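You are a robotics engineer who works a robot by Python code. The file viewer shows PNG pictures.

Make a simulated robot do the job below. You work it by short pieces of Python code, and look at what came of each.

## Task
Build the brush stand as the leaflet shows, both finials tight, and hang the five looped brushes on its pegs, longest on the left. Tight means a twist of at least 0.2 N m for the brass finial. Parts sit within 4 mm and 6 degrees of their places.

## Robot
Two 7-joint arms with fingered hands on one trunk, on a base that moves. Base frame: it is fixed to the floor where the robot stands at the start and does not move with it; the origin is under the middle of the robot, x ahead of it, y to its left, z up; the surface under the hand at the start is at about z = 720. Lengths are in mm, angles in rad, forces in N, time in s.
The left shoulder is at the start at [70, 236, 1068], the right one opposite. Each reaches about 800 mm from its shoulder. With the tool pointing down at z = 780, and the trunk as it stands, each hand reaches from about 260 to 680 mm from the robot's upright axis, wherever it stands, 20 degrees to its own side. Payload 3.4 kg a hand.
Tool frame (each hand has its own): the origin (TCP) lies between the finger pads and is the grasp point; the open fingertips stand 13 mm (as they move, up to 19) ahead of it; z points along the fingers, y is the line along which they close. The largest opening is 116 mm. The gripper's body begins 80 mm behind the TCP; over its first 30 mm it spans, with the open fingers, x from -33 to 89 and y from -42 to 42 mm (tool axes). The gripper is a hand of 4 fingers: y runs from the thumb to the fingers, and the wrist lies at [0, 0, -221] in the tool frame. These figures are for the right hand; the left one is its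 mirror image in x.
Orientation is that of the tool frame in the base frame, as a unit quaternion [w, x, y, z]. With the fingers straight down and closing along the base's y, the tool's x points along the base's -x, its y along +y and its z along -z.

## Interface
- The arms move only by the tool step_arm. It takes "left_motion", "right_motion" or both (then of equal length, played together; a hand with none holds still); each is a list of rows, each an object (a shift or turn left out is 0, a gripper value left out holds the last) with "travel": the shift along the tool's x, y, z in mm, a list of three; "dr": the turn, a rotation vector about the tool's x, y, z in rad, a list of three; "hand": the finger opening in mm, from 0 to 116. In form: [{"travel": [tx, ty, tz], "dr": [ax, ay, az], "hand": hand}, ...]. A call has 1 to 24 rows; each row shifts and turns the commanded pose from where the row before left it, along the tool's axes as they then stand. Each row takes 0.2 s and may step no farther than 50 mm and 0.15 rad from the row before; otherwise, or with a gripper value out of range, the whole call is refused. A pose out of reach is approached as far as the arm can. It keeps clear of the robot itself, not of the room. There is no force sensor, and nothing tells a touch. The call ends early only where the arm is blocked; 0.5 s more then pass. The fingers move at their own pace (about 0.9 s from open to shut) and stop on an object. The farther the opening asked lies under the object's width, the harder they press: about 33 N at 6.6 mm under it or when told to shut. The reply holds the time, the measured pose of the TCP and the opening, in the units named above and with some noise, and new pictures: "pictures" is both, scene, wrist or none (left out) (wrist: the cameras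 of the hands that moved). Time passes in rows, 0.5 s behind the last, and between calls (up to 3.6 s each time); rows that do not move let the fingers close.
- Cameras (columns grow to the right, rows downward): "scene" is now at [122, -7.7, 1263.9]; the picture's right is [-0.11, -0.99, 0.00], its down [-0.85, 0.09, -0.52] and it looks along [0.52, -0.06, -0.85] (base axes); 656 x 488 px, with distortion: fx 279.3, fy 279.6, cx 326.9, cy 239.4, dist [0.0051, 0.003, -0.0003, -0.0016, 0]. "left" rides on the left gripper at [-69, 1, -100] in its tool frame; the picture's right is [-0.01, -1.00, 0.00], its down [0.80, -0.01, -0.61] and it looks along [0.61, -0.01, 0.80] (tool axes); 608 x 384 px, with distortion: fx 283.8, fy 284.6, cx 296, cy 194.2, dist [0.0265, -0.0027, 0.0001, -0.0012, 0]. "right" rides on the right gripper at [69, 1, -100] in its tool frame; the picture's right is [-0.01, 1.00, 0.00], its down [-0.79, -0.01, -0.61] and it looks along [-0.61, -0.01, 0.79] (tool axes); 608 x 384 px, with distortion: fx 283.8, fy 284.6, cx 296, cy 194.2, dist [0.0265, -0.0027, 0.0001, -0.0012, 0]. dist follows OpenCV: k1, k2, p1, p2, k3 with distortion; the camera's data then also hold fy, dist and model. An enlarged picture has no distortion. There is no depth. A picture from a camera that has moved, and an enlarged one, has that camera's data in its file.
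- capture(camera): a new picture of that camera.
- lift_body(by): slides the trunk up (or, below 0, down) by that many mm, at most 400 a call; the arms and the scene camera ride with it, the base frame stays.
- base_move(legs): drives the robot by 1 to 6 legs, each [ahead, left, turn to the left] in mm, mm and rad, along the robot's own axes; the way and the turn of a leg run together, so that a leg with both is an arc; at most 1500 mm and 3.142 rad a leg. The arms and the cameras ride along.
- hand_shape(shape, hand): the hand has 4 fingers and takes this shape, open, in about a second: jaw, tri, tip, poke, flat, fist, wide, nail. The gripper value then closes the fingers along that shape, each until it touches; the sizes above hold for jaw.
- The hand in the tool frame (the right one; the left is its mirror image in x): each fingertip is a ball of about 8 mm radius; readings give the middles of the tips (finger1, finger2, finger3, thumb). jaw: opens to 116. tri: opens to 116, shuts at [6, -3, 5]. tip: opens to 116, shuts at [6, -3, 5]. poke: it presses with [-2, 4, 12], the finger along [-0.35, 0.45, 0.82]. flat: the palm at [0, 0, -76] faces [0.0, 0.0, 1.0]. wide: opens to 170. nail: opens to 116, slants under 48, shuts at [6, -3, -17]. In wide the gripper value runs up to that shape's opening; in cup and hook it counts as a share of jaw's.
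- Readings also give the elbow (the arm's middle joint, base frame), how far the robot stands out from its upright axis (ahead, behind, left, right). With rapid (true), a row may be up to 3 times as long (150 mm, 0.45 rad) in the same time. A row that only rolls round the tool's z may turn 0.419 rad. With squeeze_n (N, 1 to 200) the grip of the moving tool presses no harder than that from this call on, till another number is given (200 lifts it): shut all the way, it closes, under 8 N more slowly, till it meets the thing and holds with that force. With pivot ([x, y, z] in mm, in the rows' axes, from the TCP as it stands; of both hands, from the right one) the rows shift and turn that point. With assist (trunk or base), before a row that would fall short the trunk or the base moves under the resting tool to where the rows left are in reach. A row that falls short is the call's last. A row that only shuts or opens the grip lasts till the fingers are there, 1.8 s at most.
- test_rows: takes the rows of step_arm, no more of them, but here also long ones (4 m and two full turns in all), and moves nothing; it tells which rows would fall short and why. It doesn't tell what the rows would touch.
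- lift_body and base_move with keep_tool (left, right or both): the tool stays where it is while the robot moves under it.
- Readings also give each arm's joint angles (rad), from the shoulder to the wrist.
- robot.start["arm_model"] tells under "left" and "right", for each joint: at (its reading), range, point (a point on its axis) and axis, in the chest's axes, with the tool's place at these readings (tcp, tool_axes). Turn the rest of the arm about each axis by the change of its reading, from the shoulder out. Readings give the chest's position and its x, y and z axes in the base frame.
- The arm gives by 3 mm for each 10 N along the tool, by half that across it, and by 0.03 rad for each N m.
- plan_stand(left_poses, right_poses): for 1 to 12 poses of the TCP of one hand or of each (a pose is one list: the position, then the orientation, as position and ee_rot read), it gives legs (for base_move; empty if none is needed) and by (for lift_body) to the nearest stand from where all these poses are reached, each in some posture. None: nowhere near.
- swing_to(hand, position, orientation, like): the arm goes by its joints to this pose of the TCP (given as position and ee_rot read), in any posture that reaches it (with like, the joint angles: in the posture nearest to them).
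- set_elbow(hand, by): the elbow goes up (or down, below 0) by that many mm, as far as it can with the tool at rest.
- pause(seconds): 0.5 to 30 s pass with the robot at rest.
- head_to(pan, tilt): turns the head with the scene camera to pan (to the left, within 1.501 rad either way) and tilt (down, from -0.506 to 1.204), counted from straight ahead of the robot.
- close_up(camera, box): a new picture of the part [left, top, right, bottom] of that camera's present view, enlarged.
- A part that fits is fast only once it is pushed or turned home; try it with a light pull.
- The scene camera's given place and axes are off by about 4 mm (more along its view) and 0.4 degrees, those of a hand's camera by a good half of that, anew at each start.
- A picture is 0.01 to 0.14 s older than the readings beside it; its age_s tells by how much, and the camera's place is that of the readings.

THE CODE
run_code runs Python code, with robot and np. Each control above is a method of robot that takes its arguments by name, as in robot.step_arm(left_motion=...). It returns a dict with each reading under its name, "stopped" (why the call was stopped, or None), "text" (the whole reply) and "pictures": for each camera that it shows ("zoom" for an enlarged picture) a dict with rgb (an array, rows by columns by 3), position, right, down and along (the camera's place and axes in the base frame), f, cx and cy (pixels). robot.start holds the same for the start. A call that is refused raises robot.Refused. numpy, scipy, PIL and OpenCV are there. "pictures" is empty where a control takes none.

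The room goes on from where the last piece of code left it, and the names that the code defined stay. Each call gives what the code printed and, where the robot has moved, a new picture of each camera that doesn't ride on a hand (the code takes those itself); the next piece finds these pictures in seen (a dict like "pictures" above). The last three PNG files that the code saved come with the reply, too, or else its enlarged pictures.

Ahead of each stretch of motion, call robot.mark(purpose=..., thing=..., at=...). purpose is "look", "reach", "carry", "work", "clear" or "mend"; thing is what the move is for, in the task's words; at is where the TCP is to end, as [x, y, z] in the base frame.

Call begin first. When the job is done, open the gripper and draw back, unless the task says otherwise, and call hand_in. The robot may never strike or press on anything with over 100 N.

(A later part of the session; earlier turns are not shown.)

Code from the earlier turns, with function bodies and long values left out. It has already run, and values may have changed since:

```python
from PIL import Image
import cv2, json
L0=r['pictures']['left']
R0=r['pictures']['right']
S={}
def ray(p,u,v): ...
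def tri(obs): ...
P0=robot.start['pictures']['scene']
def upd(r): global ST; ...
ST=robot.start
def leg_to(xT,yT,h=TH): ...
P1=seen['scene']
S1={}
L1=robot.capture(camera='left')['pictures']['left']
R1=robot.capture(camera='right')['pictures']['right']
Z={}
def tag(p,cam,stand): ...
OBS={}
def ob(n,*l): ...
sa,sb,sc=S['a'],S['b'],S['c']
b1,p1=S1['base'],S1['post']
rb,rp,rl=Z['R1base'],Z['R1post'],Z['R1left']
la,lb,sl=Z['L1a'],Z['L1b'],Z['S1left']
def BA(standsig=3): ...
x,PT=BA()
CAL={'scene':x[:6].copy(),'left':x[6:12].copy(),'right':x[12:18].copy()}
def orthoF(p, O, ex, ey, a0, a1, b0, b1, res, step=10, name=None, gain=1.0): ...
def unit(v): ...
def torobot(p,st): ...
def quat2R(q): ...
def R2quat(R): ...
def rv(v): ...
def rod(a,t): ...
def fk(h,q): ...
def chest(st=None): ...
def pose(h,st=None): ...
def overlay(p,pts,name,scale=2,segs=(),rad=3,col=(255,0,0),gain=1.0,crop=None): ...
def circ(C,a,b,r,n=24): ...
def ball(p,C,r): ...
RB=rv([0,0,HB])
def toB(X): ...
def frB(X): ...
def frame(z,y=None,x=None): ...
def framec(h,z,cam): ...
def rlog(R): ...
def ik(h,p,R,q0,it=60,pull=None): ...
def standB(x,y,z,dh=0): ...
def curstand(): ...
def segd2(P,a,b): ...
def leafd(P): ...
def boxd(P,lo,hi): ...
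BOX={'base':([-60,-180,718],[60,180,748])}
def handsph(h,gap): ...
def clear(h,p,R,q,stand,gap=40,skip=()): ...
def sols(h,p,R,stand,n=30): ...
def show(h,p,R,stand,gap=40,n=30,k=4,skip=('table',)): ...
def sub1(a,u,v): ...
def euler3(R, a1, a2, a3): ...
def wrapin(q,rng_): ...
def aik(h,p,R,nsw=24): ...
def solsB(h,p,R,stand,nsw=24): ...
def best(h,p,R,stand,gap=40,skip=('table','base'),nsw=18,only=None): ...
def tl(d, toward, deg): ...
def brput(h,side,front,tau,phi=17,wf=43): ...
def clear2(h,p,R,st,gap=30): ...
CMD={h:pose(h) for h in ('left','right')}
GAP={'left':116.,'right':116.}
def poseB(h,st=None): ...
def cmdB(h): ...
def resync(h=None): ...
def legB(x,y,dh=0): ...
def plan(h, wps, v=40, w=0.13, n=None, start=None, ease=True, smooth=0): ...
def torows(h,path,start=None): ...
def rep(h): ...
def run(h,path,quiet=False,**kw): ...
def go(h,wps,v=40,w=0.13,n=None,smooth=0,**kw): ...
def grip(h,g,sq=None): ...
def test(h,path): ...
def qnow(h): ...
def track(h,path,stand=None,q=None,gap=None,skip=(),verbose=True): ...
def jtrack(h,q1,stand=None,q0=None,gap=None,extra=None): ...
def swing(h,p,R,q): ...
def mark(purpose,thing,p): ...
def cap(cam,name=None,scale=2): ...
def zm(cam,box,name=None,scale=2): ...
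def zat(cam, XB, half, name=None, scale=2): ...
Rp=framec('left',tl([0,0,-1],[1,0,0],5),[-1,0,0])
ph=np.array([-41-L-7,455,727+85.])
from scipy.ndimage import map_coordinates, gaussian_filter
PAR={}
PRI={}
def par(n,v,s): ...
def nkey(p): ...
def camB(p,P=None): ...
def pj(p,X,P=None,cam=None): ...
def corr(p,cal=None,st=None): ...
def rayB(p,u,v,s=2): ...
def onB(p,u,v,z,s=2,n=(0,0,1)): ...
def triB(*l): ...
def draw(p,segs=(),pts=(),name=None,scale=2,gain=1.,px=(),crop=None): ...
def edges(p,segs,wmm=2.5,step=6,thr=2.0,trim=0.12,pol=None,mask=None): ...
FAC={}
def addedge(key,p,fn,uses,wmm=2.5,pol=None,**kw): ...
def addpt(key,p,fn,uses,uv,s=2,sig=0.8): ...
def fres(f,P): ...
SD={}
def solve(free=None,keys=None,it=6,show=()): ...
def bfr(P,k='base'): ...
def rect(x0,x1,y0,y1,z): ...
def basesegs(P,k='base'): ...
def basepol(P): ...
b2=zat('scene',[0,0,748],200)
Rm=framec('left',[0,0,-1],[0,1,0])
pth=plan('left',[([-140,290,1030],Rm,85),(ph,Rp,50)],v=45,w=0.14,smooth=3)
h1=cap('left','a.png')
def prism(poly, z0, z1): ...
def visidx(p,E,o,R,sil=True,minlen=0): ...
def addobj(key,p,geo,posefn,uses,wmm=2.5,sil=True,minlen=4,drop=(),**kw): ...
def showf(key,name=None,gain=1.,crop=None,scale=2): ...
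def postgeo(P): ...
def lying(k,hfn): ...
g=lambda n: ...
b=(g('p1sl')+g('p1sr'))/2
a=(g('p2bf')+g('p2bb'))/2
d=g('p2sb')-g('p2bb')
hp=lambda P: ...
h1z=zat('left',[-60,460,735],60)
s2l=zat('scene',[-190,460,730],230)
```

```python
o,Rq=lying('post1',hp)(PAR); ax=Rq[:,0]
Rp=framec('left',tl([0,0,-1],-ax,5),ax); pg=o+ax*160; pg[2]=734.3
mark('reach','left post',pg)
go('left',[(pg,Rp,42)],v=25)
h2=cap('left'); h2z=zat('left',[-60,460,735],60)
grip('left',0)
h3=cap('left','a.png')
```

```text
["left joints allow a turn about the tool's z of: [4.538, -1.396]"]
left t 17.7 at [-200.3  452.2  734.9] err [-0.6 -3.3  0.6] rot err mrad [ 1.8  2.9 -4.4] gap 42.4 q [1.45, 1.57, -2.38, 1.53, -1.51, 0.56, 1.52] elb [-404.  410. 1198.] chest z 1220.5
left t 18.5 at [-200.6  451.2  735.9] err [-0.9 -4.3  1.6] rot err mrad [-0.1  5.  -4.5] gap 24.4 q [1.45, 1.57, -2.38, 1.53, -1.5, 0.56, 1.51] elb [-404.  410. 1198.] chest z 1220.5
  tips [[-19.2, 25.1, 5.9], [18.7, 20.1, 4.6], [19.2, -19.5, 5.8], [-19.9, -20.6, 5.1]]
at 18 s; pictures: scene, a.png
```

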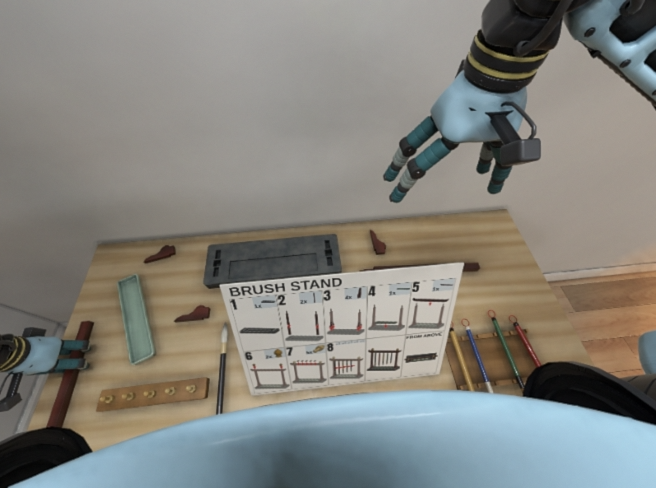

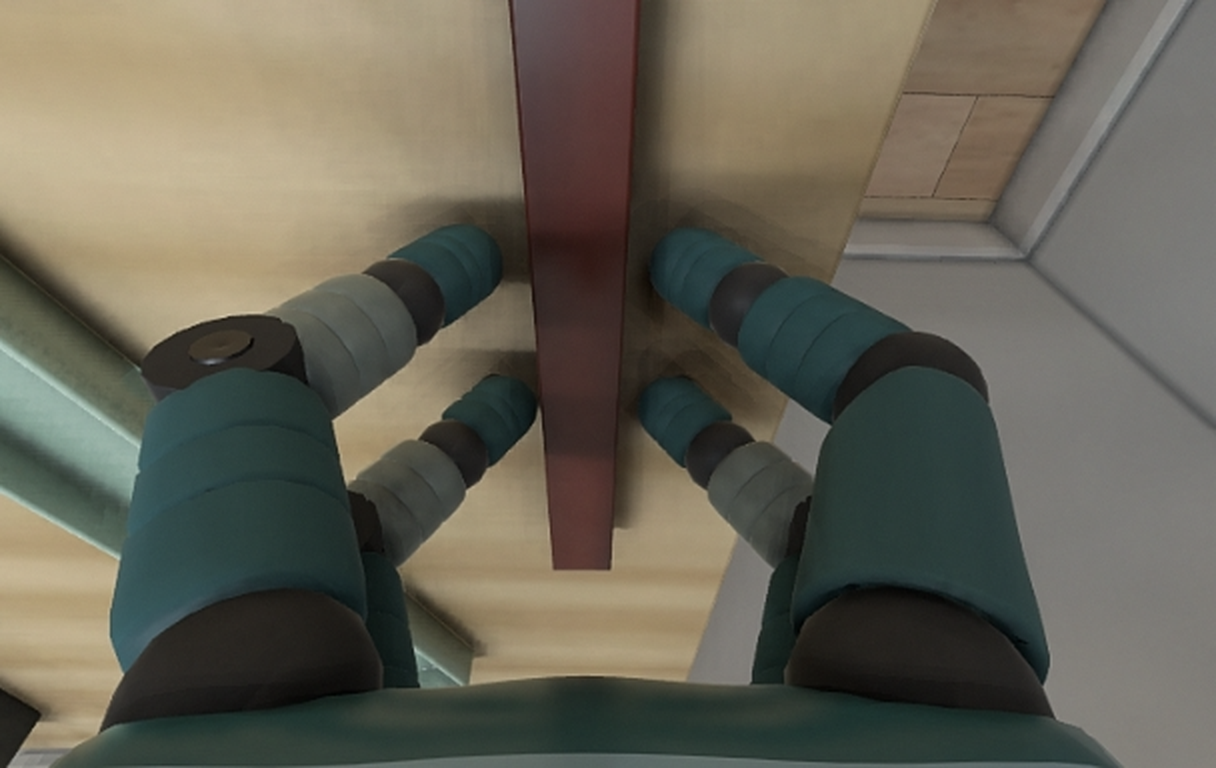

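```python
r=upd(robot.pause(seconds=0.5)); rep('left'); print(ST['left_fingertips'])
h3=cap('left','a.png'); zat('scene',pg,70,'b.png',1.5)
```

```text
left t 19.0 at [-200.6  451.6  736.3] err [-0.9 -3.8  2. ] rot err mrad [-0.1  5.  -4.5] gap 11.8 q [1.45, 1.57, -2.38, 1.53, -1.5, 0.56, 1.51] elb [-404.  410. 1198.] chest z 1220.5
[[-18.8, 19.1, 5.1], [18.6, 16.4, 5.7], [19.4, -14.2, 4.7], [-18.9, -14.0, 5.0]]
at 19 s; pictures: scene, a.png, b.png
```

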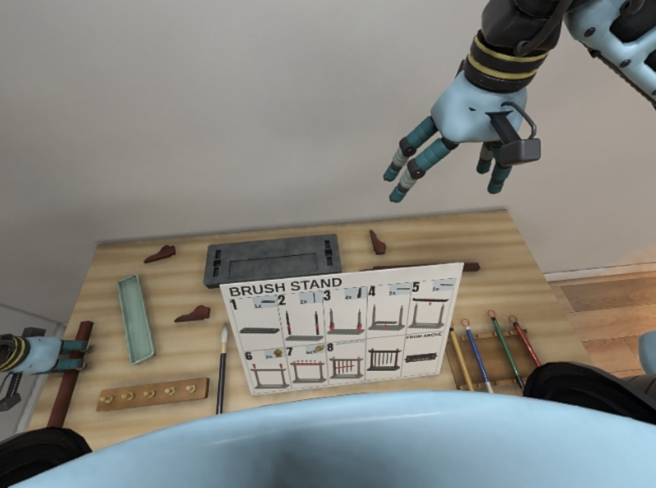

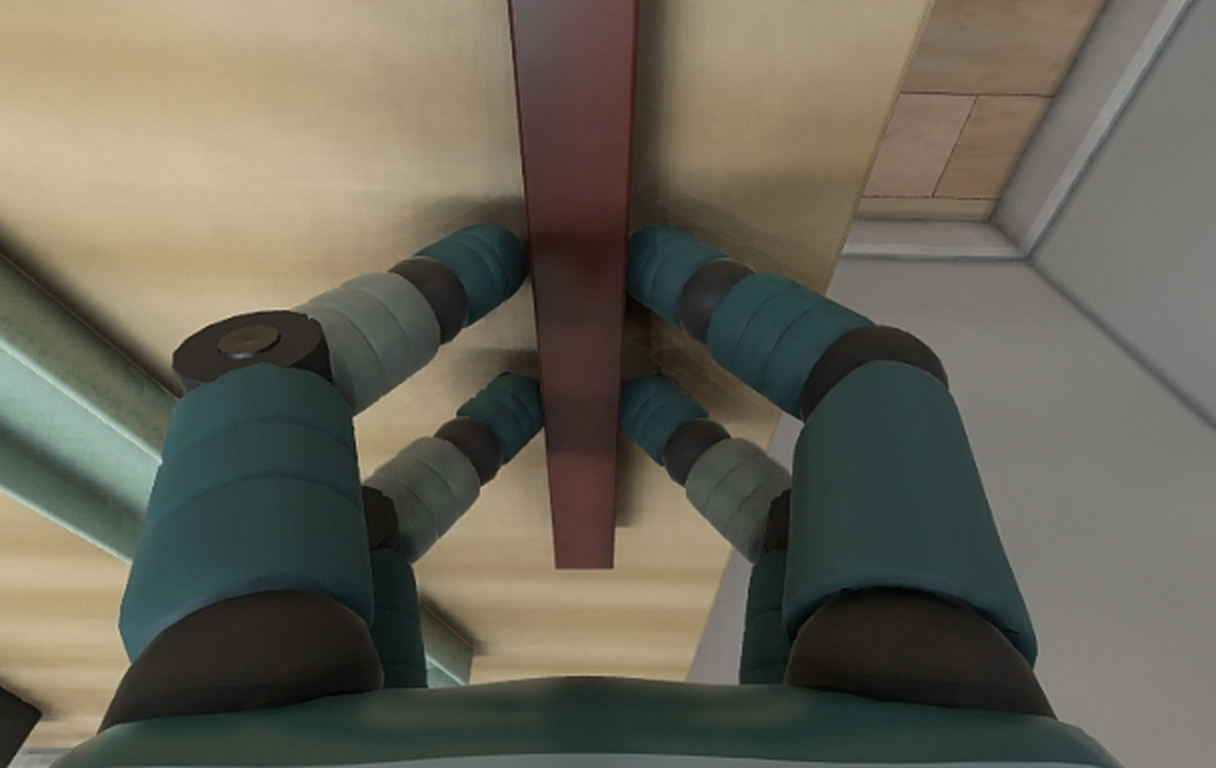

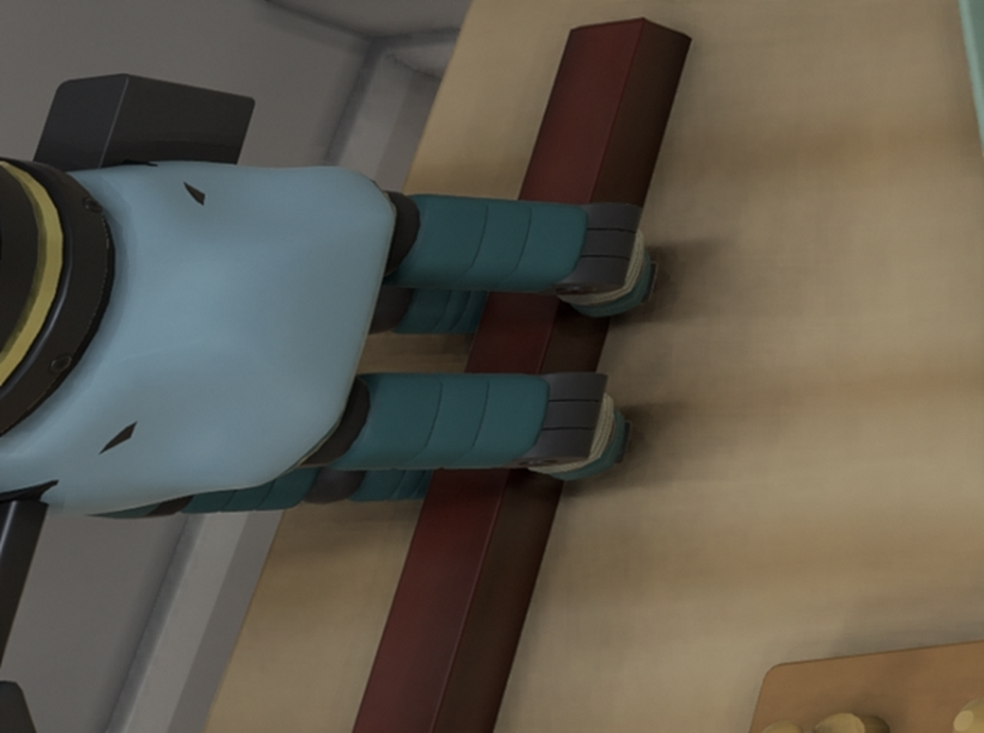

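```python
HELD={'left':None,'right':None}   # spheres (x,y,z,r) in the tool frame
_hs=handsph
def clear(h,p,R,q,stand,gap=40,skip=()):
    H=_hs(h,gap); P=p+H[:,:3]@R.T; r=H[:,3]; nm=['hand']*len(P)
    if HELD[h] is not None: P=np.vstack([P,p+HELD[h][:,:3]@R.T]); r=np.r_[r,HELD[h][:,3]]; nm+=['held']*len(HELD[h])
    if q is not None:
        _,_,J,_=fk(h,q); J=stand[0]+J@stand[1].T
        t=np.linspace(0,1,9)[:,None]; P=np.vstack([P,J[5]+t*(J[3]-J[5]),J[3]+t*(J[1]-J[3])]); r=np.concatenate([r,np.linspace(42,55,9),np.full(9,58.)]); nm+=['fore']*9+['upper']*9
    D={'wall':112-P[:,0]-r,'leaf':leafd(P)-r,'table':P[:,2]-718-r}
    for k,(lo,hi) in BOX.items(): D[k]=boxd(P,lo,hi)-r
    return {k:(round(float(d.min())),nm[int(d.argmin())]) for k,d in D.items() if k not in skip}
def inhand(h,o,R):
    p,T=poseB(h); return T.T@(o-p),T.T@R
def toolfor(ih,o,R): T=R@ih[1].T; return o-T@ih[0],T
def nolog(r): pass
def run(h,path,quiet=False,**kw):
    for i in range(0,len(path),24):
        ch=path[i:i+24]; rows=torows(h,ch); r=upd(robot.step_arm(**{h+'_motion':rows},**kw))
        CMD[h]=(frB(ch[-1][0]),RB@ch[-1][1]); GAP[h]=ch[-1][2]
        extra=[l for l in r['text'].split('\n') if not any(l.startswith(k) for k in ('time','left_','right_','trunk','robot x','stands','chest','head')) and 'allow a turn' not in l]
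        if extra: print(extra)
        if r.get('stopped'): rep(h); resync(h); return False
    if not quiet: rep(h)
    return True
def grip(h,g,sq=None,wait=4):
    kw={} if sq is None else {'squeeze_n':sq}
    r=upd(robot.step_arm(**{h+'_motion':[{'hand':float(g)}]+[{'travel':[0,0,0]}]*wait},**kw)); GAP[h]=float(g); rep(h); print('  tips',ST[h+'_fingertips'])
for k,p in [('p1_h2',h2),('p1_h2z',h2z)]: addobj(k,p,postgeo,lying('post1',hp),['post1','pdim','tab'],1.5,thr=3)
solve(show=['left','base','post1','pdim','tab'])
o,Rq=lying('post1',hp)(PAR); IH=inhand('left',o,Rq); print(IH[0],rlog(IH[1]))
HELD['left']=np.array([np.r_[IH[0]+IH[1][:,0]*t,10] for t in np.linspace(0,328,12)])
ob_,Rb=bfr(PAR); holeL=ob_+Rb@[0,150,0]; holeR=ob_+Rb@[0,-150,0]
RpostL=Rb@np.stack([[0,0,1.],[1,0,0],[0,1,0]],1)   # post x up, its upper face toward +y
pH,RH=toolfor(IH,holeL+[0,0,15],RpostL); print(pH,RH.round(2))
c,C=cmdB('left'); Rmid=C@rv(0.55*rlog(C.T@RH))
pth=plan('left',[(c+[0,0,45],C),(c+[30,-40,130],C@rv(0.2*rlog(C.T@RH))),([-70,290,945],C@rv(0.7*rlog(C.T@RH))),(pH+[0,15,20],RH@rv(0.04*rlog(RH.T@C))),(pH,RH)],v=42,w=0.135,smooth=2)
track('left',pth[2:],gap=20); test('left',pth)
print([ (p+R@IH[0]).round().tolist() for p,R,g in pth[::2]])
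```

```text
left [1.94, 1.47, -0.41, 2.43, 1.4, 1.89] sd [0.7, 1.2, 1.4, 2.0, 1.8, 2.0]
  base [1.68, -0.65, 749.22, -3.05] sd [1.1, 0.8, 1.6, 1.9]
  post1 [-39.73, 459.59, -3115.72] sd [1.0, 0.6, 2.2]
  pdim [17.84, 288.73] sd [0.1, 0.5]
  tab [717.88] sd [1.6]
[159.7  -4.5  22.7] [0.  3.1 0. ]
[  6.  158.8 925.2] [[ 0.   1.  -0. ]
 [ 0.1 -0.  -1. ]
 [-1.   0.  -0.1]]
  track 16 rows; end q [1.14, 0.78, -1.95, 0.68, 0.2, 1.66, 2.46] {'wall': (60, 'fore', 13), 'leaf': (160, 'held', 15), 'table': (36, 'held', 15), 'base': (6, 'held', 15)}
every row is in reach
[[-37.0, 462.0, 751.0], [-29.0, 461.0, 789.0], [-20.0, 451.0, 806.0], [-13.0, 430.0, 804.0], [-9.0, 401.0, 799.0], [-10.0, 365.0, 797.0], [-9.0, 316.0, 795.0], [-1.0, 246.0, 787.0], [2.0, 173.0, 775.0]]
at 19 s; pictures: scene
```

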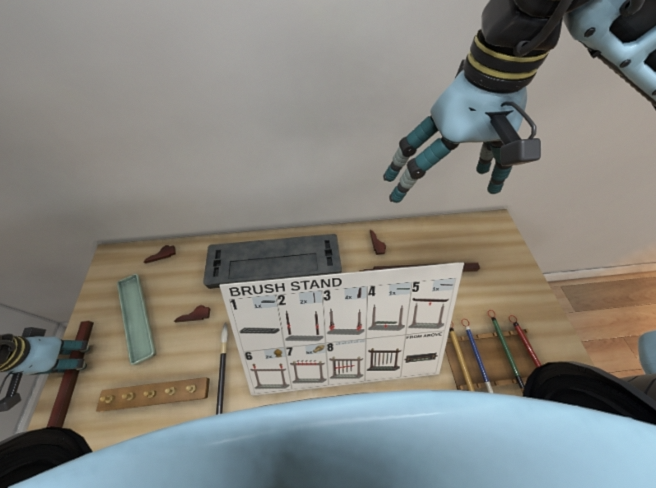

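```python
print([len(FAC[k]['I']) for k in ['p1_h1','p1_h2','p1_h2z']])
print(toB(h1['position']),toB(h2['position']),toB(h3['position']),h2.get('age_s'))
p,T=poseB('left'); print(p+T@[-69,1,-100])
sg=[]
for t in ST['left_fingertips']: sg+=[(toB(a),toB(b)) for a,b in ball(h3,frB(p+T@t),8)]
Image.fromarray(np.hstack([showf('p1_h2',crop=[350,0,850,768]),draw(h3,list(FAC['p1_h2']['fn'](PAR))+sg,crop=[350,0,850,768])])).save('a.png')
```

```text
[52, 0, 0]
[-286.8  455.   907.2] [-279.   451.7  830.1] [-278.9  451.   831.5] 0.045
[-277.5  449.   830.3]
at 19 s; pictures: a.png
```

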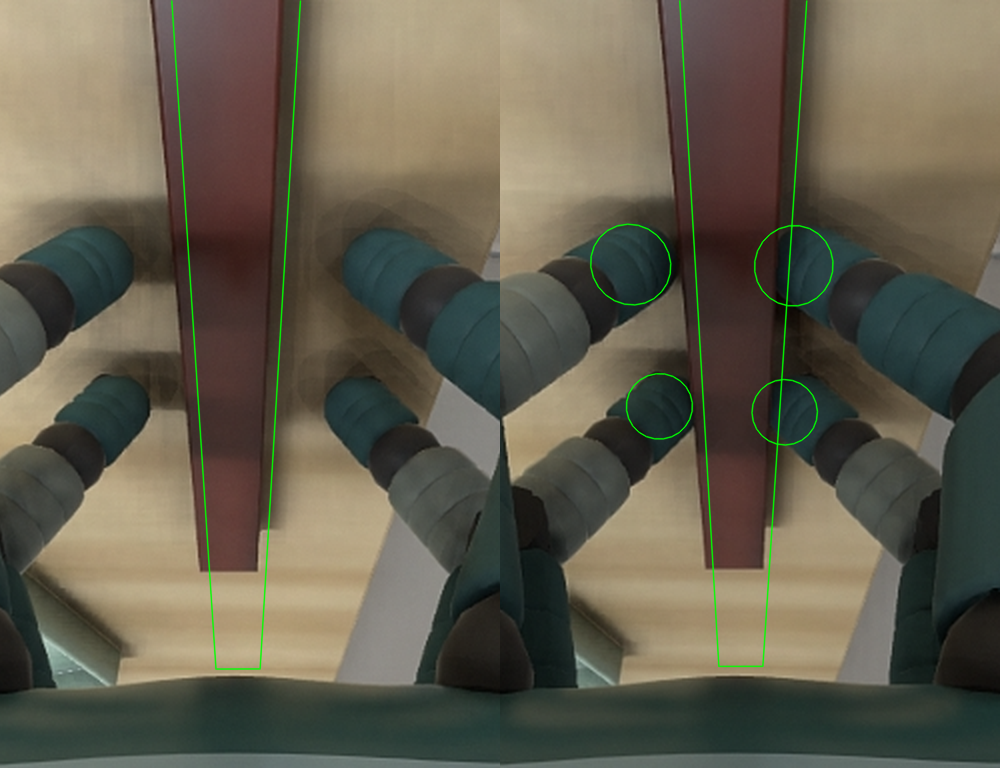

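```python
for k in ['p1_h2','p1_h2z']: del FAC[k]
h4=cap('left'); h4z=zat('left',[-180,452,735],45); s4=zat('scene',[-200,400,730],260)
X=onB(h4,584,569,PAR['tab'][0]+18); print(X)
par('post1b',[X[0],X[1],PAR['post1'][2]],[20,20,100])
for w in (3,1.5):
    for k,p in [('p1b_h2',h2),('p1b_h4',h4)]: addobj(k,p,postgeo,lying('post1b',hp),['post1b','pdim','tab'],w,thr=3,mask=lambda c:110<c[1]<225)
    solve(show=['left','post1b','tab'])
p,T=poseB('left'); sg=[]
for t in ST['left_fingertips']: sg+=[(toB(a),toB(b)) for a,b in ball(h3,frB(p+T@t),8)]
draw(h4z,list(FAC['p1b_h4']['fn'](PAR))+sg,name='a.png')
o,Rq=lying('post1b',hp)(PAR)
draw(s4,[(o+Rq@e[0],o+Rq@e[1]) for e in postgeo(PAR)],[PAR['pt_'+n] for n in ['br1','br2','peg0','peg4','btip']],name='b.png',scale=1.5)
```

```text
[-113.2  455.4  735.9]
  left [1.94, 1.47, -0.42, 2.44, 1.4, 1.89] sd [0.7, 1.2, 1.4, 2.0, 1.8, 2.0]
  post1b [-113.38, 455.42, -3115.58] sd [1.8, 20.0, 64.0]
  tab [717.87] sd [1.6]
  left [1.94, 1.47, -0.42, 2.44, 1.4, 1.88] sd [0.7, 1.2, 1.4, 2.0, 1.8, 2.0]
  post1b [-113.4, 455.42, -3121.87] sd [1.7, 20.0, 73.3]
  tab [717.87] sd [1.6]
at 19 s; pictures: a.png, b.png
```

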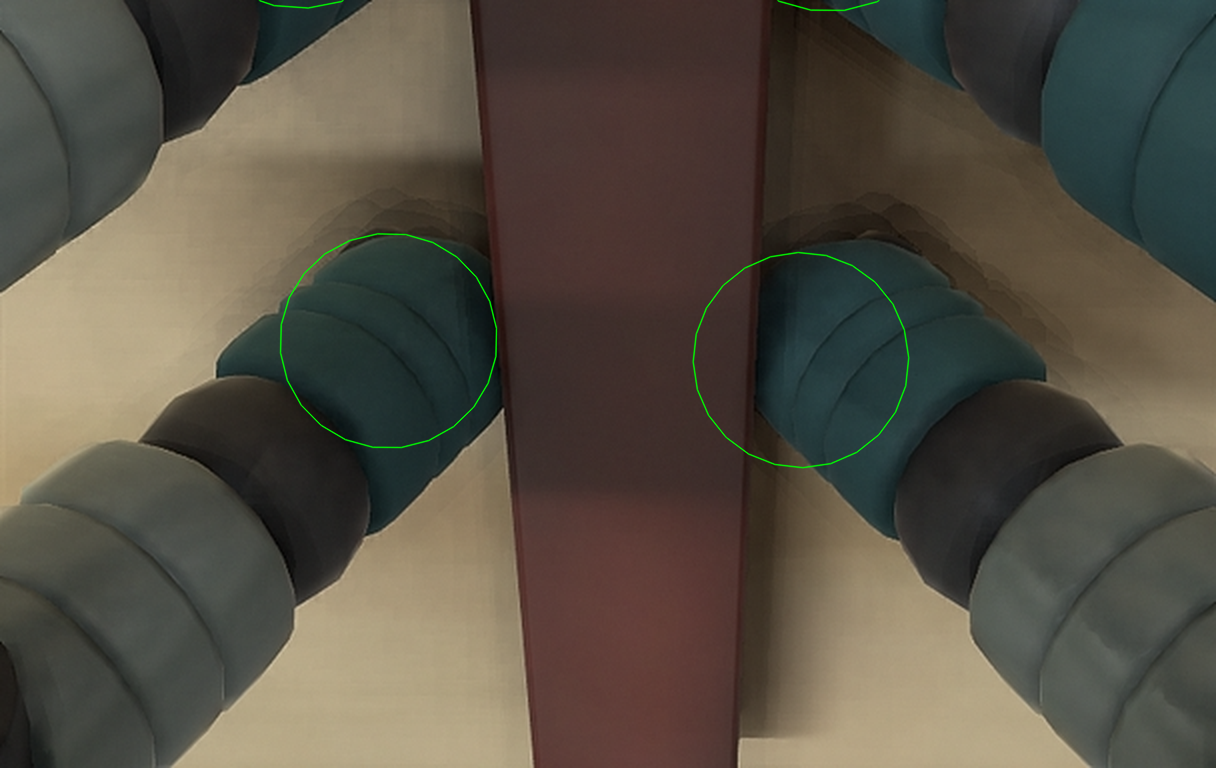

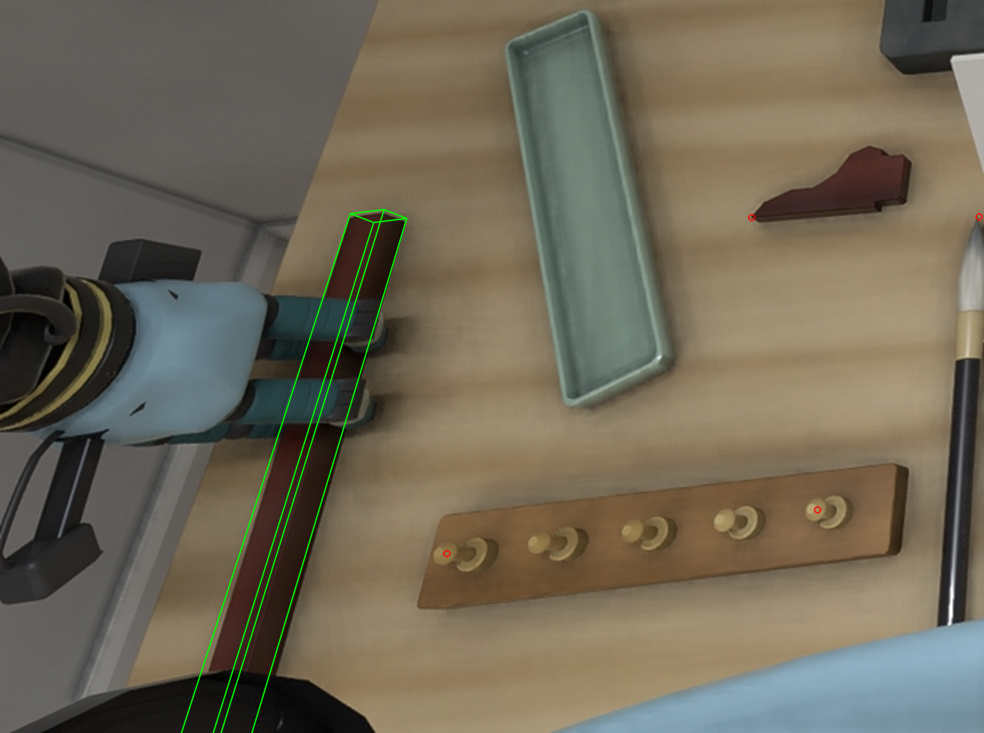

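```python
def edges(p,segs,wmm=2.5,step=6,thr=2.0,trim=1.5,pol=None,mask=None,nmax=40):
    if 'g' not in p: p['g']=gaussian_filter(p['rgb'].astype(np.float32),(0.8,0.8,0))
    im=p['g']; H,W=im.shape[:2]; cam=camB(p); o,R=cam; I=[];T=[];U=[]
    for i,(A,B) in enumerate(segs):
        A=np.asarray(A,float);B=np.asarray(B,float); Lm=np.linalg.norm(B-A); tr=min(.4,trim/Lm)
        ts=np.linspace(tr,1-tr,200); X=A+ts[:,None]*(B-A); Y=(X-o)@R; ok=(Y[:,2]>20)&(np.abs(Y[:,0])<1.6*Y[:,2])&(np.abs(Y[:,1])<1.2*Y[:,2])
        if not ok.any(): continue
        ts=ts[ok]; uv=pj(p,X[ok],cam=cam); ok=(uv[:,0]>0)&(uv[:,0]<W)&(uv[:,1]>0)&(uv[:,1]<H)
        if not ok.any(): continue
        ts=ts[ok]; uv=uv[ok]; cs=np.r_[0,np.cumsum(np.linalg.norm(np.diff(uv,axis=0),axis=1))]; n=int(np.clip(cs[-1]/step,1,nmax))
        for t in np.interp((np.arange(n)+.5)/n*cs[-1],cs,ts):
            X=A+t*(B-A); c,c2=pj(p,[X,X+1e-3*(B-A)],cam=cam); d=unit(c2-c); nn=np.array([-d[1],d[0]]); w=max(2.,wmm*p['f']/((X-o)@R[:,2]))
            if not(w+2<c[0]<W-w-3 and w+2<c[1]<H-w-3): continue
            if mask is not None and mask(c,X): continue
            s=np.arange(-w-1,w+1.01,.25); prof=0
            for k in (-1.5,0,1.5):
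                xy=c+np.outer(s,nn)+k*d; prof=prof+np.stack([map_coordinates(im[:,:,ch],[xy[:,1],xy[:,0]],order=1) for ch in range(3)],1)/3
            g=gaussian_filter(np.gradient(prof,.25,axis=0),(2,0)); m=np.linalg.norm(g,axis=1)/np.sqrt(3)
            if pol is not None and pol[i] is not None:
                inn=pj(p,[X+0.5*unit(np.asarray(pol[i])-X)],cam=cam)[0]-c; m=np.where(-np.sign(inn@nn)*g.sum(1)>0,m,0)
            j=4+int(np.argmax(m[4:-4]*np.exp(-.5*(s[4:-4]/(1.2*w))**2)))
            if m[j]<thr or m[j]<m[j-1] or m[j]<m[j+1]: continue
            dd=m[j-1]-2*m[j]+m[j+1]; off=0.5*(m[j-1]-m[j+1])/dd if dd<0 else 0
            I.append(i);T.append(t);U.append(c+(s[j]+off*.25)*nn)
    return np.array(I,int),np.array(T),np.array(U).reshape(-1,2)
for w in (3,1.2):
    for k,p in [('p1b_h4',h4),('p1b_s4',s4)]: addobj(k,p,postgeo,lying('post1b',hp),['post1b','pdim','tab'],w,thr=3)
    FAC.pop('p1b_h2',0)
    solve(show=['left','post1b','tab','pdim'])
o,Rq=lying('post1b',hp)(PAR); IH=inhand('left',o,Rq); print(IH[0],IH[1].round(3)*1000)
HELD['left']=np.array([np.r_[IH[0]+IH[1][:,0]*t,10] for t in np.linspace(0,328,12)])
ob_,Rb=bfr(PAR); holeL=ob_+Rb@[0,150,0]; holeR=ob_+Rb@[0,-150,0]
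pH,RH=toolfor(IH,holeL+[0,0,15],RpostL); print(pH)
c,C=cmdB('left')
pth=plan('left',[(c+[0,0,45],C),(c+[30,-40,105],C@rv(0.2*rlog(C.T@RH))),([-70,290,880],C@rv(0.7*rlog(C.T@RH))),(pH+[0,15,20],RH@rv(0.04*rlog(RH.T@C))),(pH,RH)],v=40,w=0.12,smooth=2)
track('left',pth[2:],gap=20); full=pth+plan('left',[(pH-[0,0,42],RH)],start=(pH,RH)); test('left',full); track('left',full[2:],gap=20)
```

```text
left [1.91, 1.26, -0.25, 1.84, 1.26, 1.9] sd [0.7, 1.2, 1.3, 1.9, 1.8, 1.9]
  post1b [-114.56, 455.37, -3108.24] sd [1.2, 0.7, 3.1]
  tab [718.25] sd [1.5]
  pdim [17.83, 288.53] sd [0.1, 0.4]
  left [1.9, 1.27, -0.23, 1.84, 1.27, 1.89] sd [0.7, 1.2, 1.3, 1.9, 1.8, 1.9]
  post1b [-114.56, 455.4, -3107.86] sd [1.1, 0.7, 3.1]
  tab [718.27] sd [1.5]
  pdim [17.82, 288.53] sd [0.1, 0.4]
[85.1 -2.  16.2] [[-997.   12.   82.]
 [  12. 1000.    0.]
 [ -82.    1. -997.]]
[  2.9 158.6 850.5]
  ik fails at 12 [1.08, 0.69, -2.05, 0.2, -0.1, 1.96, 1.98]
  ik fails at 13 [1.02, 0.6, -2.11, 0.09, 0.09, 2.0, 2.08]
  ik fails at 14 [1.02, 0.57, -2.31, 0.14, 0.37, 1.97, 2.16]
  ik fails at 15 [1.0, 0.52, -2.49, 0.14, 0.65, 1.95, 2.24]
  ik fails at 16 [0.96, 0.49, -2.51, 0.14, 0.77, 1.92, 2.31]
  ik fails at 17 [0.93, 0.46, -2.51, 0.14, 0.83, 1.89, 2.34]
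  track 18 rows; end q [0.93, 0.46, -2.51, 0.14, 0.83, 1.89, 2.34] {'wall': (65, 'hand', 17), 'leaf': (150, 'upper', 17), 'table': (36, 'held', 17), 'base': (6, 'held', 17)}
left hand would fall short: row 17, 18, 19, 20, 21, 22 (row 17: the arm is stretched; short by 28.0 mm and 0.122 rad; the last pose is in reach with the trunk moved by -200.0 mm; with assist the robot looks for a place from which the rows are in reach)
  ik fails at 12 [1.08, 0.69, -2.05, 0.2, -0.1, 1.96, 1.98]
  ik fails at 13 [1.02, 0.6, -2.11, 0.09, 0.09, 2.0, 2.08]
  ik fails at 14 [1.02, 0.57, -2.31, 0.14, 0.37, 1.97, 2.16]
  ik fails at 15 [1.0, 0.52, -2.49, 0.14, 0.65, 1.95, 2.24]
  ik fails at 16 [0.96, 0.49, -2.51, 0.14, 0.77, 1.92, 2.31]
  ik fails at 17 [0.93, 0.46, -2.51, 0.14, 0.83, 1.89, 2.34]
  ik fails at 18 [0.9, 0.45, -2.51, 0.14, 0.84, 1.88, 2.31]
  ik fails at 19 [0.87, 0.44, -2.51, 0.14, 0.85, 1.87, 2.27]
  track 20 rows; end q [0.87, 0.44, -2.51, 0.14, 0.85, 1.87, 2.27] {'wall': (65, 'hand', 17), 'leaf': (145, 'upper', 19), 'table': (-6, 'held', 19), 'base': (-10, 'held', 18)}
at 19 s; pictures: scene
```

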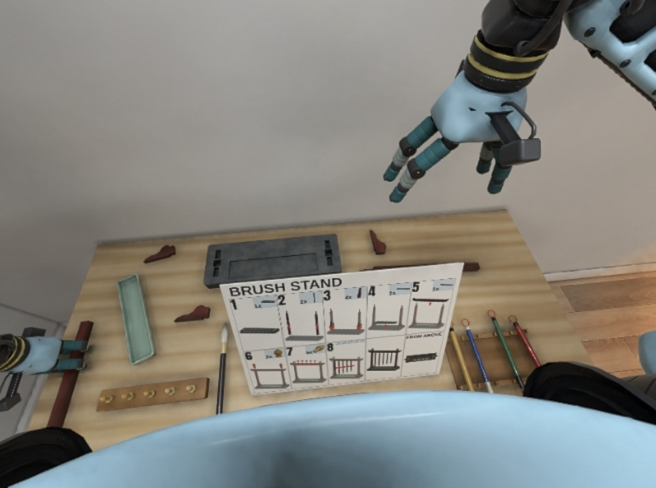

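```python
for z_ in (1150,1130,1110):
    st=(curstand()[0]*[1,1,0]+[0,0,z_],curstand()[1])
    s=solsB('left',pH-[0,0,45],RH,st); print(z_,len(s),s[0][3] if s else None)
    for L in (130,160):
        print('   ',L,best('right',[-69,-555+L,735],framec('right',tl([0,0,-1],[0,-1,0],5),[0,1,0]),st)[2],best('right',[0,-155,727+L],framec('right',tl([0,1,0],[0,0,-1],5),[0,0,1]),st)[2])
```

```text
1150 0 None
    130 {'wall': (132, 'hand'), 'leaf': (42, 'hand')} {'wall': (63, 'hand'), 'leaf': (42, 'fore')}
    160 {'wall': (132, 'hand'), 'leaf': (30, 'hand')} {'wall': (63, 'hand'), 'leaf': (55, 'fore')}
1130 19 0.4388809619407186
    130 {'wall': (132, 'hand'), 'leaf': (42, 'hand')} {'wall': (63, 'hand'), 'leaf': (45, 'fore')}
    160 {'wall': (132, 'hand'), 'leaf': (30, 'hand')} {'wall': (63, 'hand'), 'leaf': (56, 'fore')}
1110 16 0.6484950156394358
    130 {'wall': (132, 'hand'), 'leaf': (42, 'hand')} {'wall': (63, 'hand'), 'leaf': (48, 'fore')}
    160 {'wall': (132, 'hand'), 'leaf': (30, 'hand')} {'wall': (63, 'hand'), 'leaf': (56, 'fore')}
at 19 s; pictures: none, as the robot has not moved
```

```python
pU=pH+[0,0,120]
pth=plan('left',[(c+[0,0,45],C),(c+[25,-30,125],C@rv(0.2*rlog(C.T@RH))),([-70,290,945],C@rv(0.7*rlog(C.T@RH))),(pU,RH)],v=38,w=0.115,smooth=2)
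track('left',pth[2:],gap=20); test('left',pth)
mark('carry','left post',pH-[0,0,37])
if run('left',pth):
    print(ST['left_fingertips'])
    cap('left','a.png')
```

```text
track 19 rows; end q [1.29, 0.94, -1.99, 0.95, 0.17, 1.56, 2.51] {'wall': (65, 'hand', 18), 'leaf': (171, 'hand', 18), 'table': (61, 'held', 0), 'base': (120, 'held', 16)}
every row is in reach
left t 23.8 at [  2.4 159.4 970.3] err [-0.5  0.8 -0.2] rot err mrad [-5.  -2.6  3.7] gap 15.4 q [1.24, 0.98, -1.88, 1.0, 0.11, 1.53, 2.53] elb [-258.  350. 1156.] chest z 1219.7
[[-18.8, 14.3, 3.7], [19.0, 14.1, 4.3], [19.3, -13.1, 4.0], [-19.0, -12.2, 2.9]]
at 24 s; pictures: scene, a.png
```

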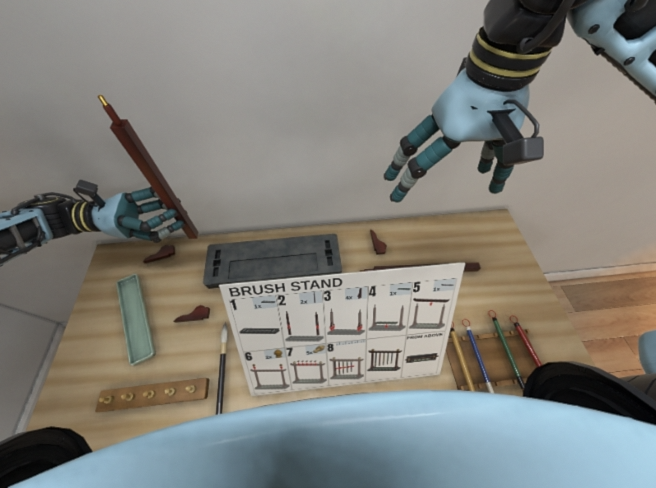

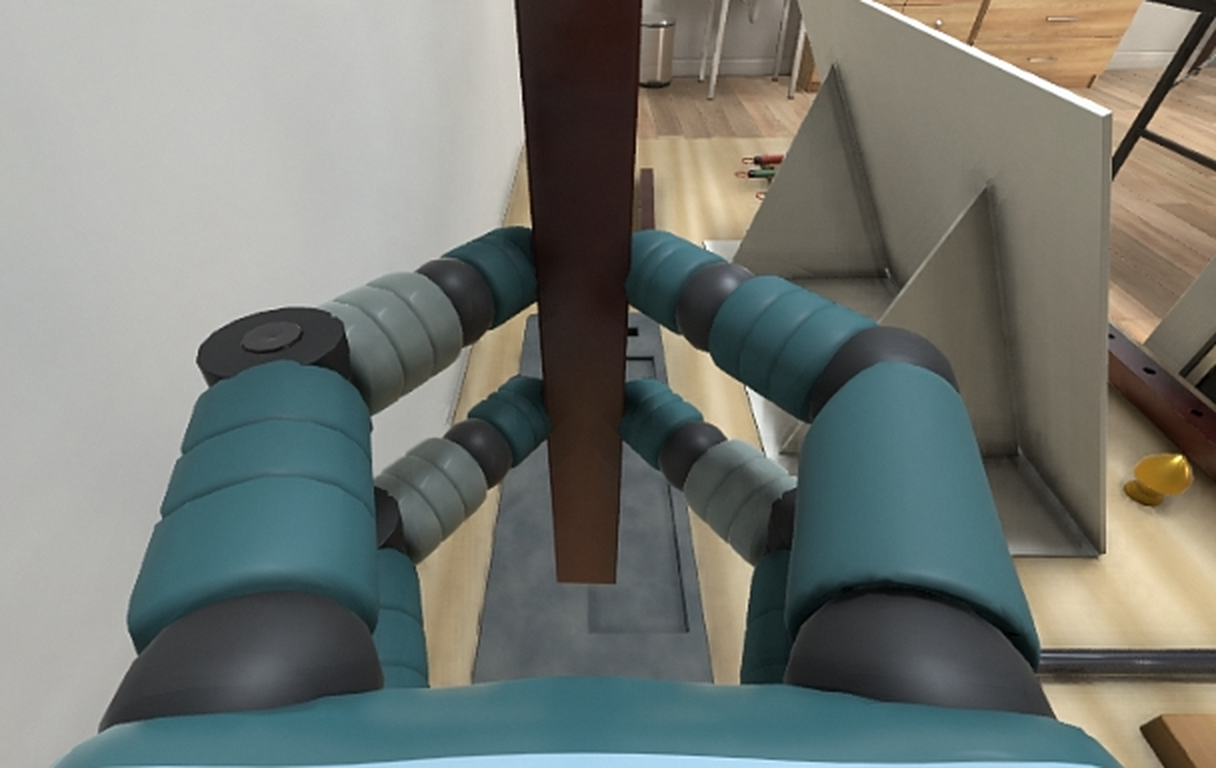

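```python
def lift(by,**kw):
    z0=ST['chest position'][2]; upd(robot.lift_body(by=float(by),**kw)); resync(); rep('left'); rep('right')
lift(-110)
def heldpose(h,k,ih,st=None):
    p,T=poseB(h,st); tk='n_%s_%s'%(h,(st or ST)['time'])
    def f(P):
        v=P[k]; w=v[3:]/1000; n=np.linalg.norm(w); Rr=rod(w/n,n) if n>1e-12 else np.eye(3)
        return p+T@(ih[0]+v[:3]),T@Rr@ih[1]
    return f
par('ih1',np.zeros(6),[8,4,8,60,60,40]); hf=heldpose('left','ih1',IH)
a1=cap('left'); a2=zat('left',holeL+[0,0,10],55); a3=zat('scene',holeL+[0,0,15],70); a4=zat('scene',holeL+[0,0,180],230)
for w in (4,2,1.2):
    for k,p in [('a1',a1),('a2',a2),('a3',a3),('a4',a4)]: addobj('ih1_'+k,p,postgeo,hf,['ih1','pdim'],w,thr=2.5)
    for k,p in [('a2',a2),('a3',a3)]: addedge('b_ih1_'+k,p,basesegs,['base','bdim'],min(w,2),pol=basepol,thr=1.5)
    solve(show=['left','scene','base','ih1'] if w<1.5 else ())
def showm(keys,name=None,gain=1.,crop=None,scale=2):
    fs=[FAC[k] for k in keys]; return draw(fs[0]['p'],[s for f in fs for s in f['fn'](PAR)],name=name,px=[u for f in fs for u in f['U']],gain=gain,crop=crop,scale=scale)
showm(['ih1_a2','b_ih1_a2'],'a.png',1.3); showm(['ih1_a3','b_ih1_a3'],'b.png',1.8,scale=1.5); showm(['ih1_a4'],'c.png',1.3,scale=1.5)
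o,R=hf(PAR); ob_,Rb=bfr(PAR); holeL=ob_+Rb@[0,150,0]; print('foot-hole',o-holeL,'rot',1000*rlog(R@(Rb@np.stack([[0,0,1.],[1,0,0],[0,1,0]],1)).T))
```

```text
left t 25.7 at [  2.3 159.1 860. ] err [0. 0. 0.] rot err mrad [0. 0. 0.] gap 15.4 q [1.23, 0.97, -1.88, 0.99, 0.1, 1.53, 2.53] elb [-256.  350. 1044.] chest z 1110.0
right t 25.7 at [-122.1 -287.  1038.7] err [0. 0. 0.] rot err mrad [0. 0. 0.] gap 115.9 q [1.57, 0.92, -1.05, 2.12, -1.28, 2.01, 2.84] elb [-232. -538. 1125.] chest z 1110.0
  left [0.97, 0.51, 0.39, 1.21, 2.57, 3.28] sd [0.5, 0.6, 0.6, 1.7, 1.4, 1.4]
  scene [-1.56, -0.2, -3.12, 1.77, 3.5, 1.72] sd [0.8, 1.1, 0.9, 1.3, 1.2, 1.3]
  base [0.37, -0.99, 749.5, -3.81] sd [0.5, 0.6, 0.6, 1.5]
  ih1 [0.97, 0.77, -4.58, 44.89, 36.6, 4.66] sd [0.6, 0.5, 0.6, 19.6, 3.4, 2.4]
foot-hole [ 1.6  5.3 23.8] rot [ 33.1  -4.7 -41.2]
at 26 s; pictures: scene, a.png, b.png, c.png
```

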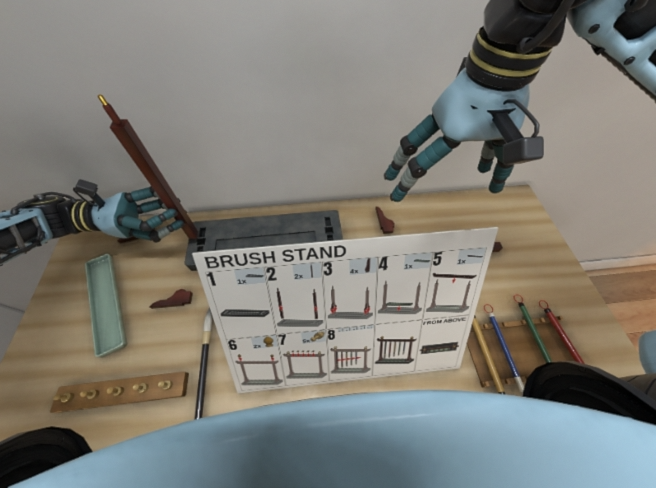

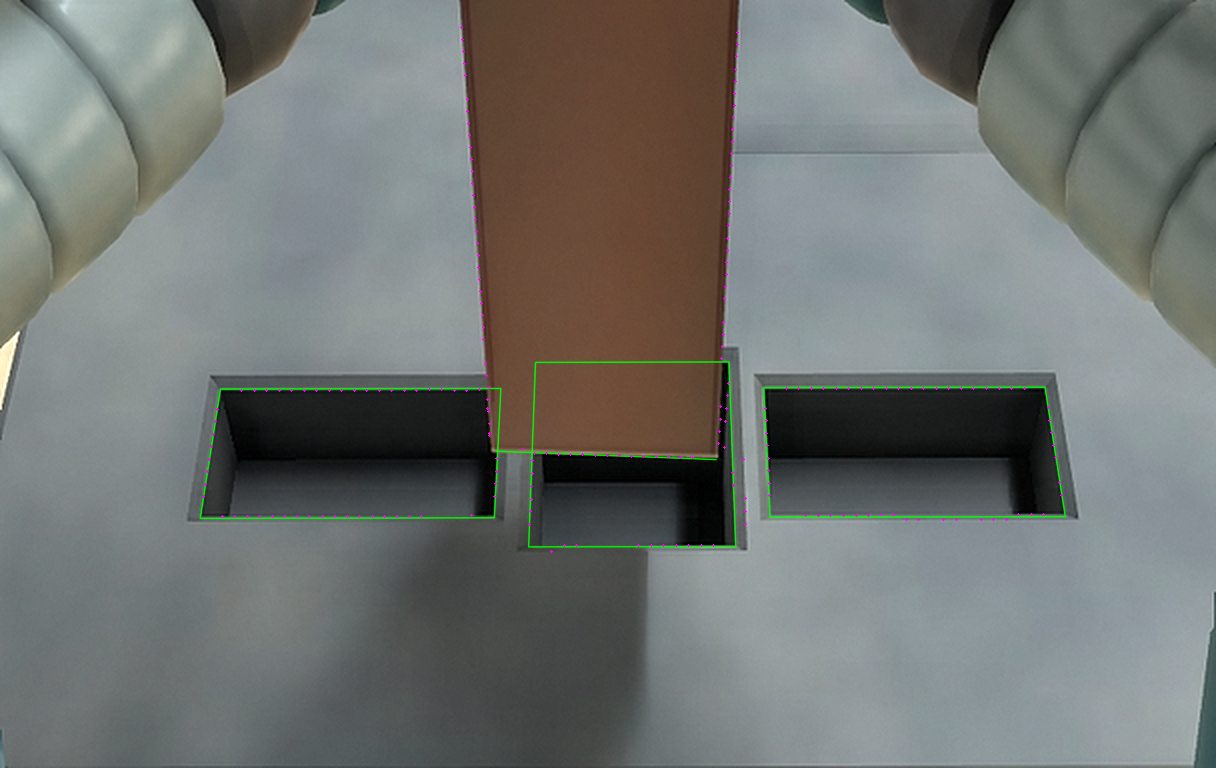

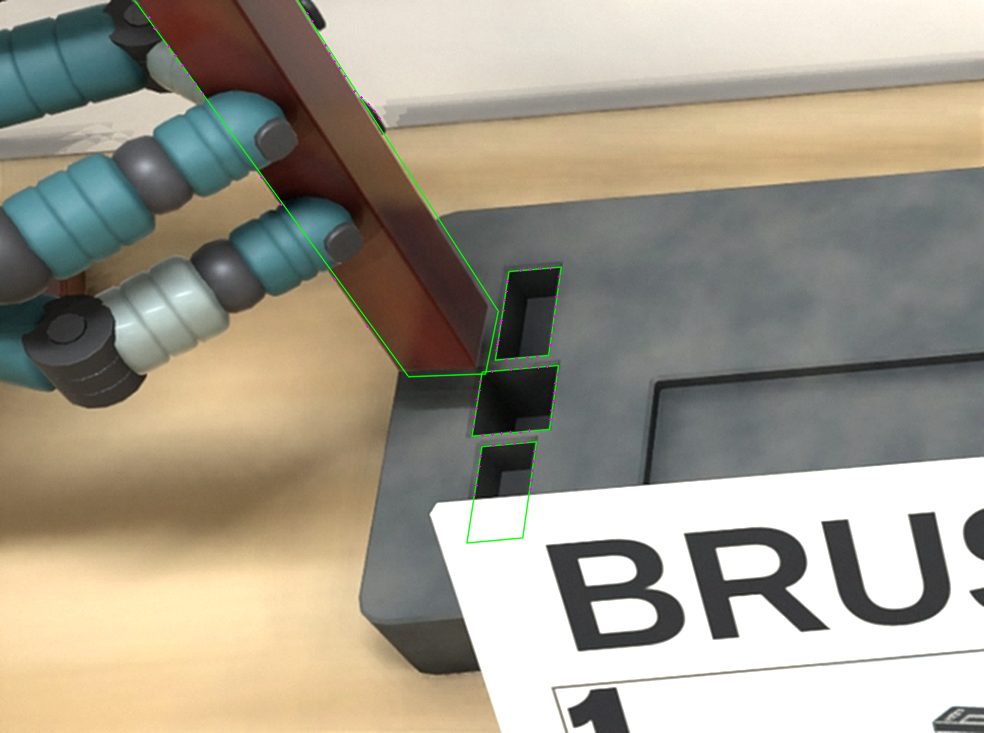

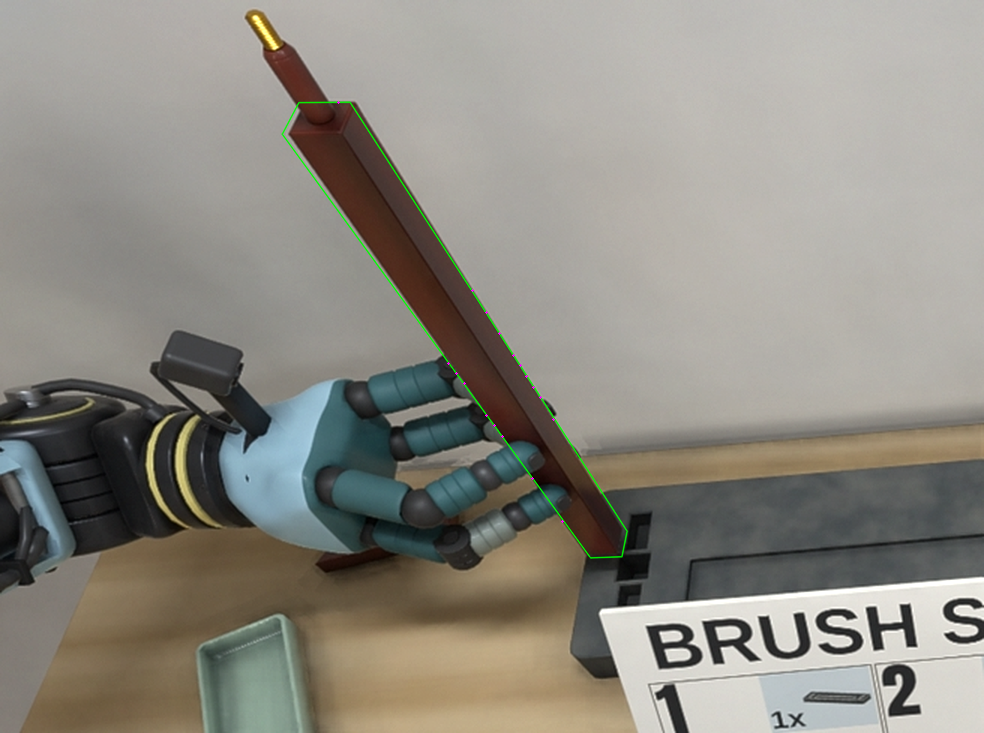

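```python
def cornerfn(hf,L): 
    def f(P):
        o,R=hf(P); w,l=P['pdim']; return o+np.array([[a*l,b*w/2,c*w/2] for a,b,c in L])@R.T
    return f
for k in ['a1','a2','a3','a4']: del FAC['ih1_'+k]
addpt('ih1_c3',a3,cornerfn(hf,[(0,-1,1),(0,-1,-1),(0,1,-1)]),['ih1','pdim'],[(405,370),(479,370),(488,303)],1.5,1.5)
addpt('ih1_c4',a4,cornerfn(hf,[(1,-1,1),(1,-1,-1),(1,1,-1)]),['ih1','pdim'],[(289,134),(343,133),(354,102)],1.5,1)
addpt('ih1_c2',a2,cornerfn(hf,[(0,1,1),(0,-1,1)]),['ih1','pdim'],[(492,451),(717,457)],2,1)
solve(show=['ih1'])
for w in (1.5,1):
    for k,p in [('a1',a1),('a2',a2),('a3',a3),('a4',a4)]: addobj('ih1_'+k,p,postgeo,hf,['ih1','pdim'],w,thr=2.5)
    solve(show=['left','scene','base','ih1','pdim','tab'] if w<1.5 else ())
showm(['ih1_a3','b_ih1_a3'],'b.png',1.8,scale=1.5,crop=[100,0,700,600]); showm(['ih1_a4'],'c.png',1.3,scale=1.5,crop=[200,0,700,650])
o,R=hf(PAR); ob_,Rb=bfr(PAR); holeL=ob_+Rb@[0,150,0]; print('foot-hole',o-holeL,'rot',1000*rlog(R@(Rb@np.stack([[0,0,1.],[1,0,0],[0,1,0]],1)).T))
```

```text
ih1 [-0.68, 1.1, -5.98, 16.86, 53.74, 10.95] sd [0.6, 0.5, 0.6, 12.1, 2.7, 3.6]
  left [1.73, 0.93, 0.19, 0.63, 0.15, 4.3] sd [0.5, 0.6, 0.6, 1.6, 1.3, 1.4]
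  scene [-2.02, -1.09, -3.8, -0.37, 3.88, 2.89] sd [0.8, 1.1, 0.9, 1.2, 1.2, 1.3]
  base [0.04, -0.71, 749.06, -5.26] sd [0.5, 0.6, 0.6, 1.4]
  ih1 [-0.75, 0.94, -6.53, 16.02, 53.39, 7.52] sd [0.5, 0.4, 0.5, 9.7, 1.8, 1.8]
  pdim [17.82, 288.07] sd [0.1, 0.4]
  tab [718.49] sd [0.7]
foot-hole [ 1.9  6.8 26.1] rot [ 49.5  -9.9 -11. ]
at 26 s; pictures: b.png, c.png
```

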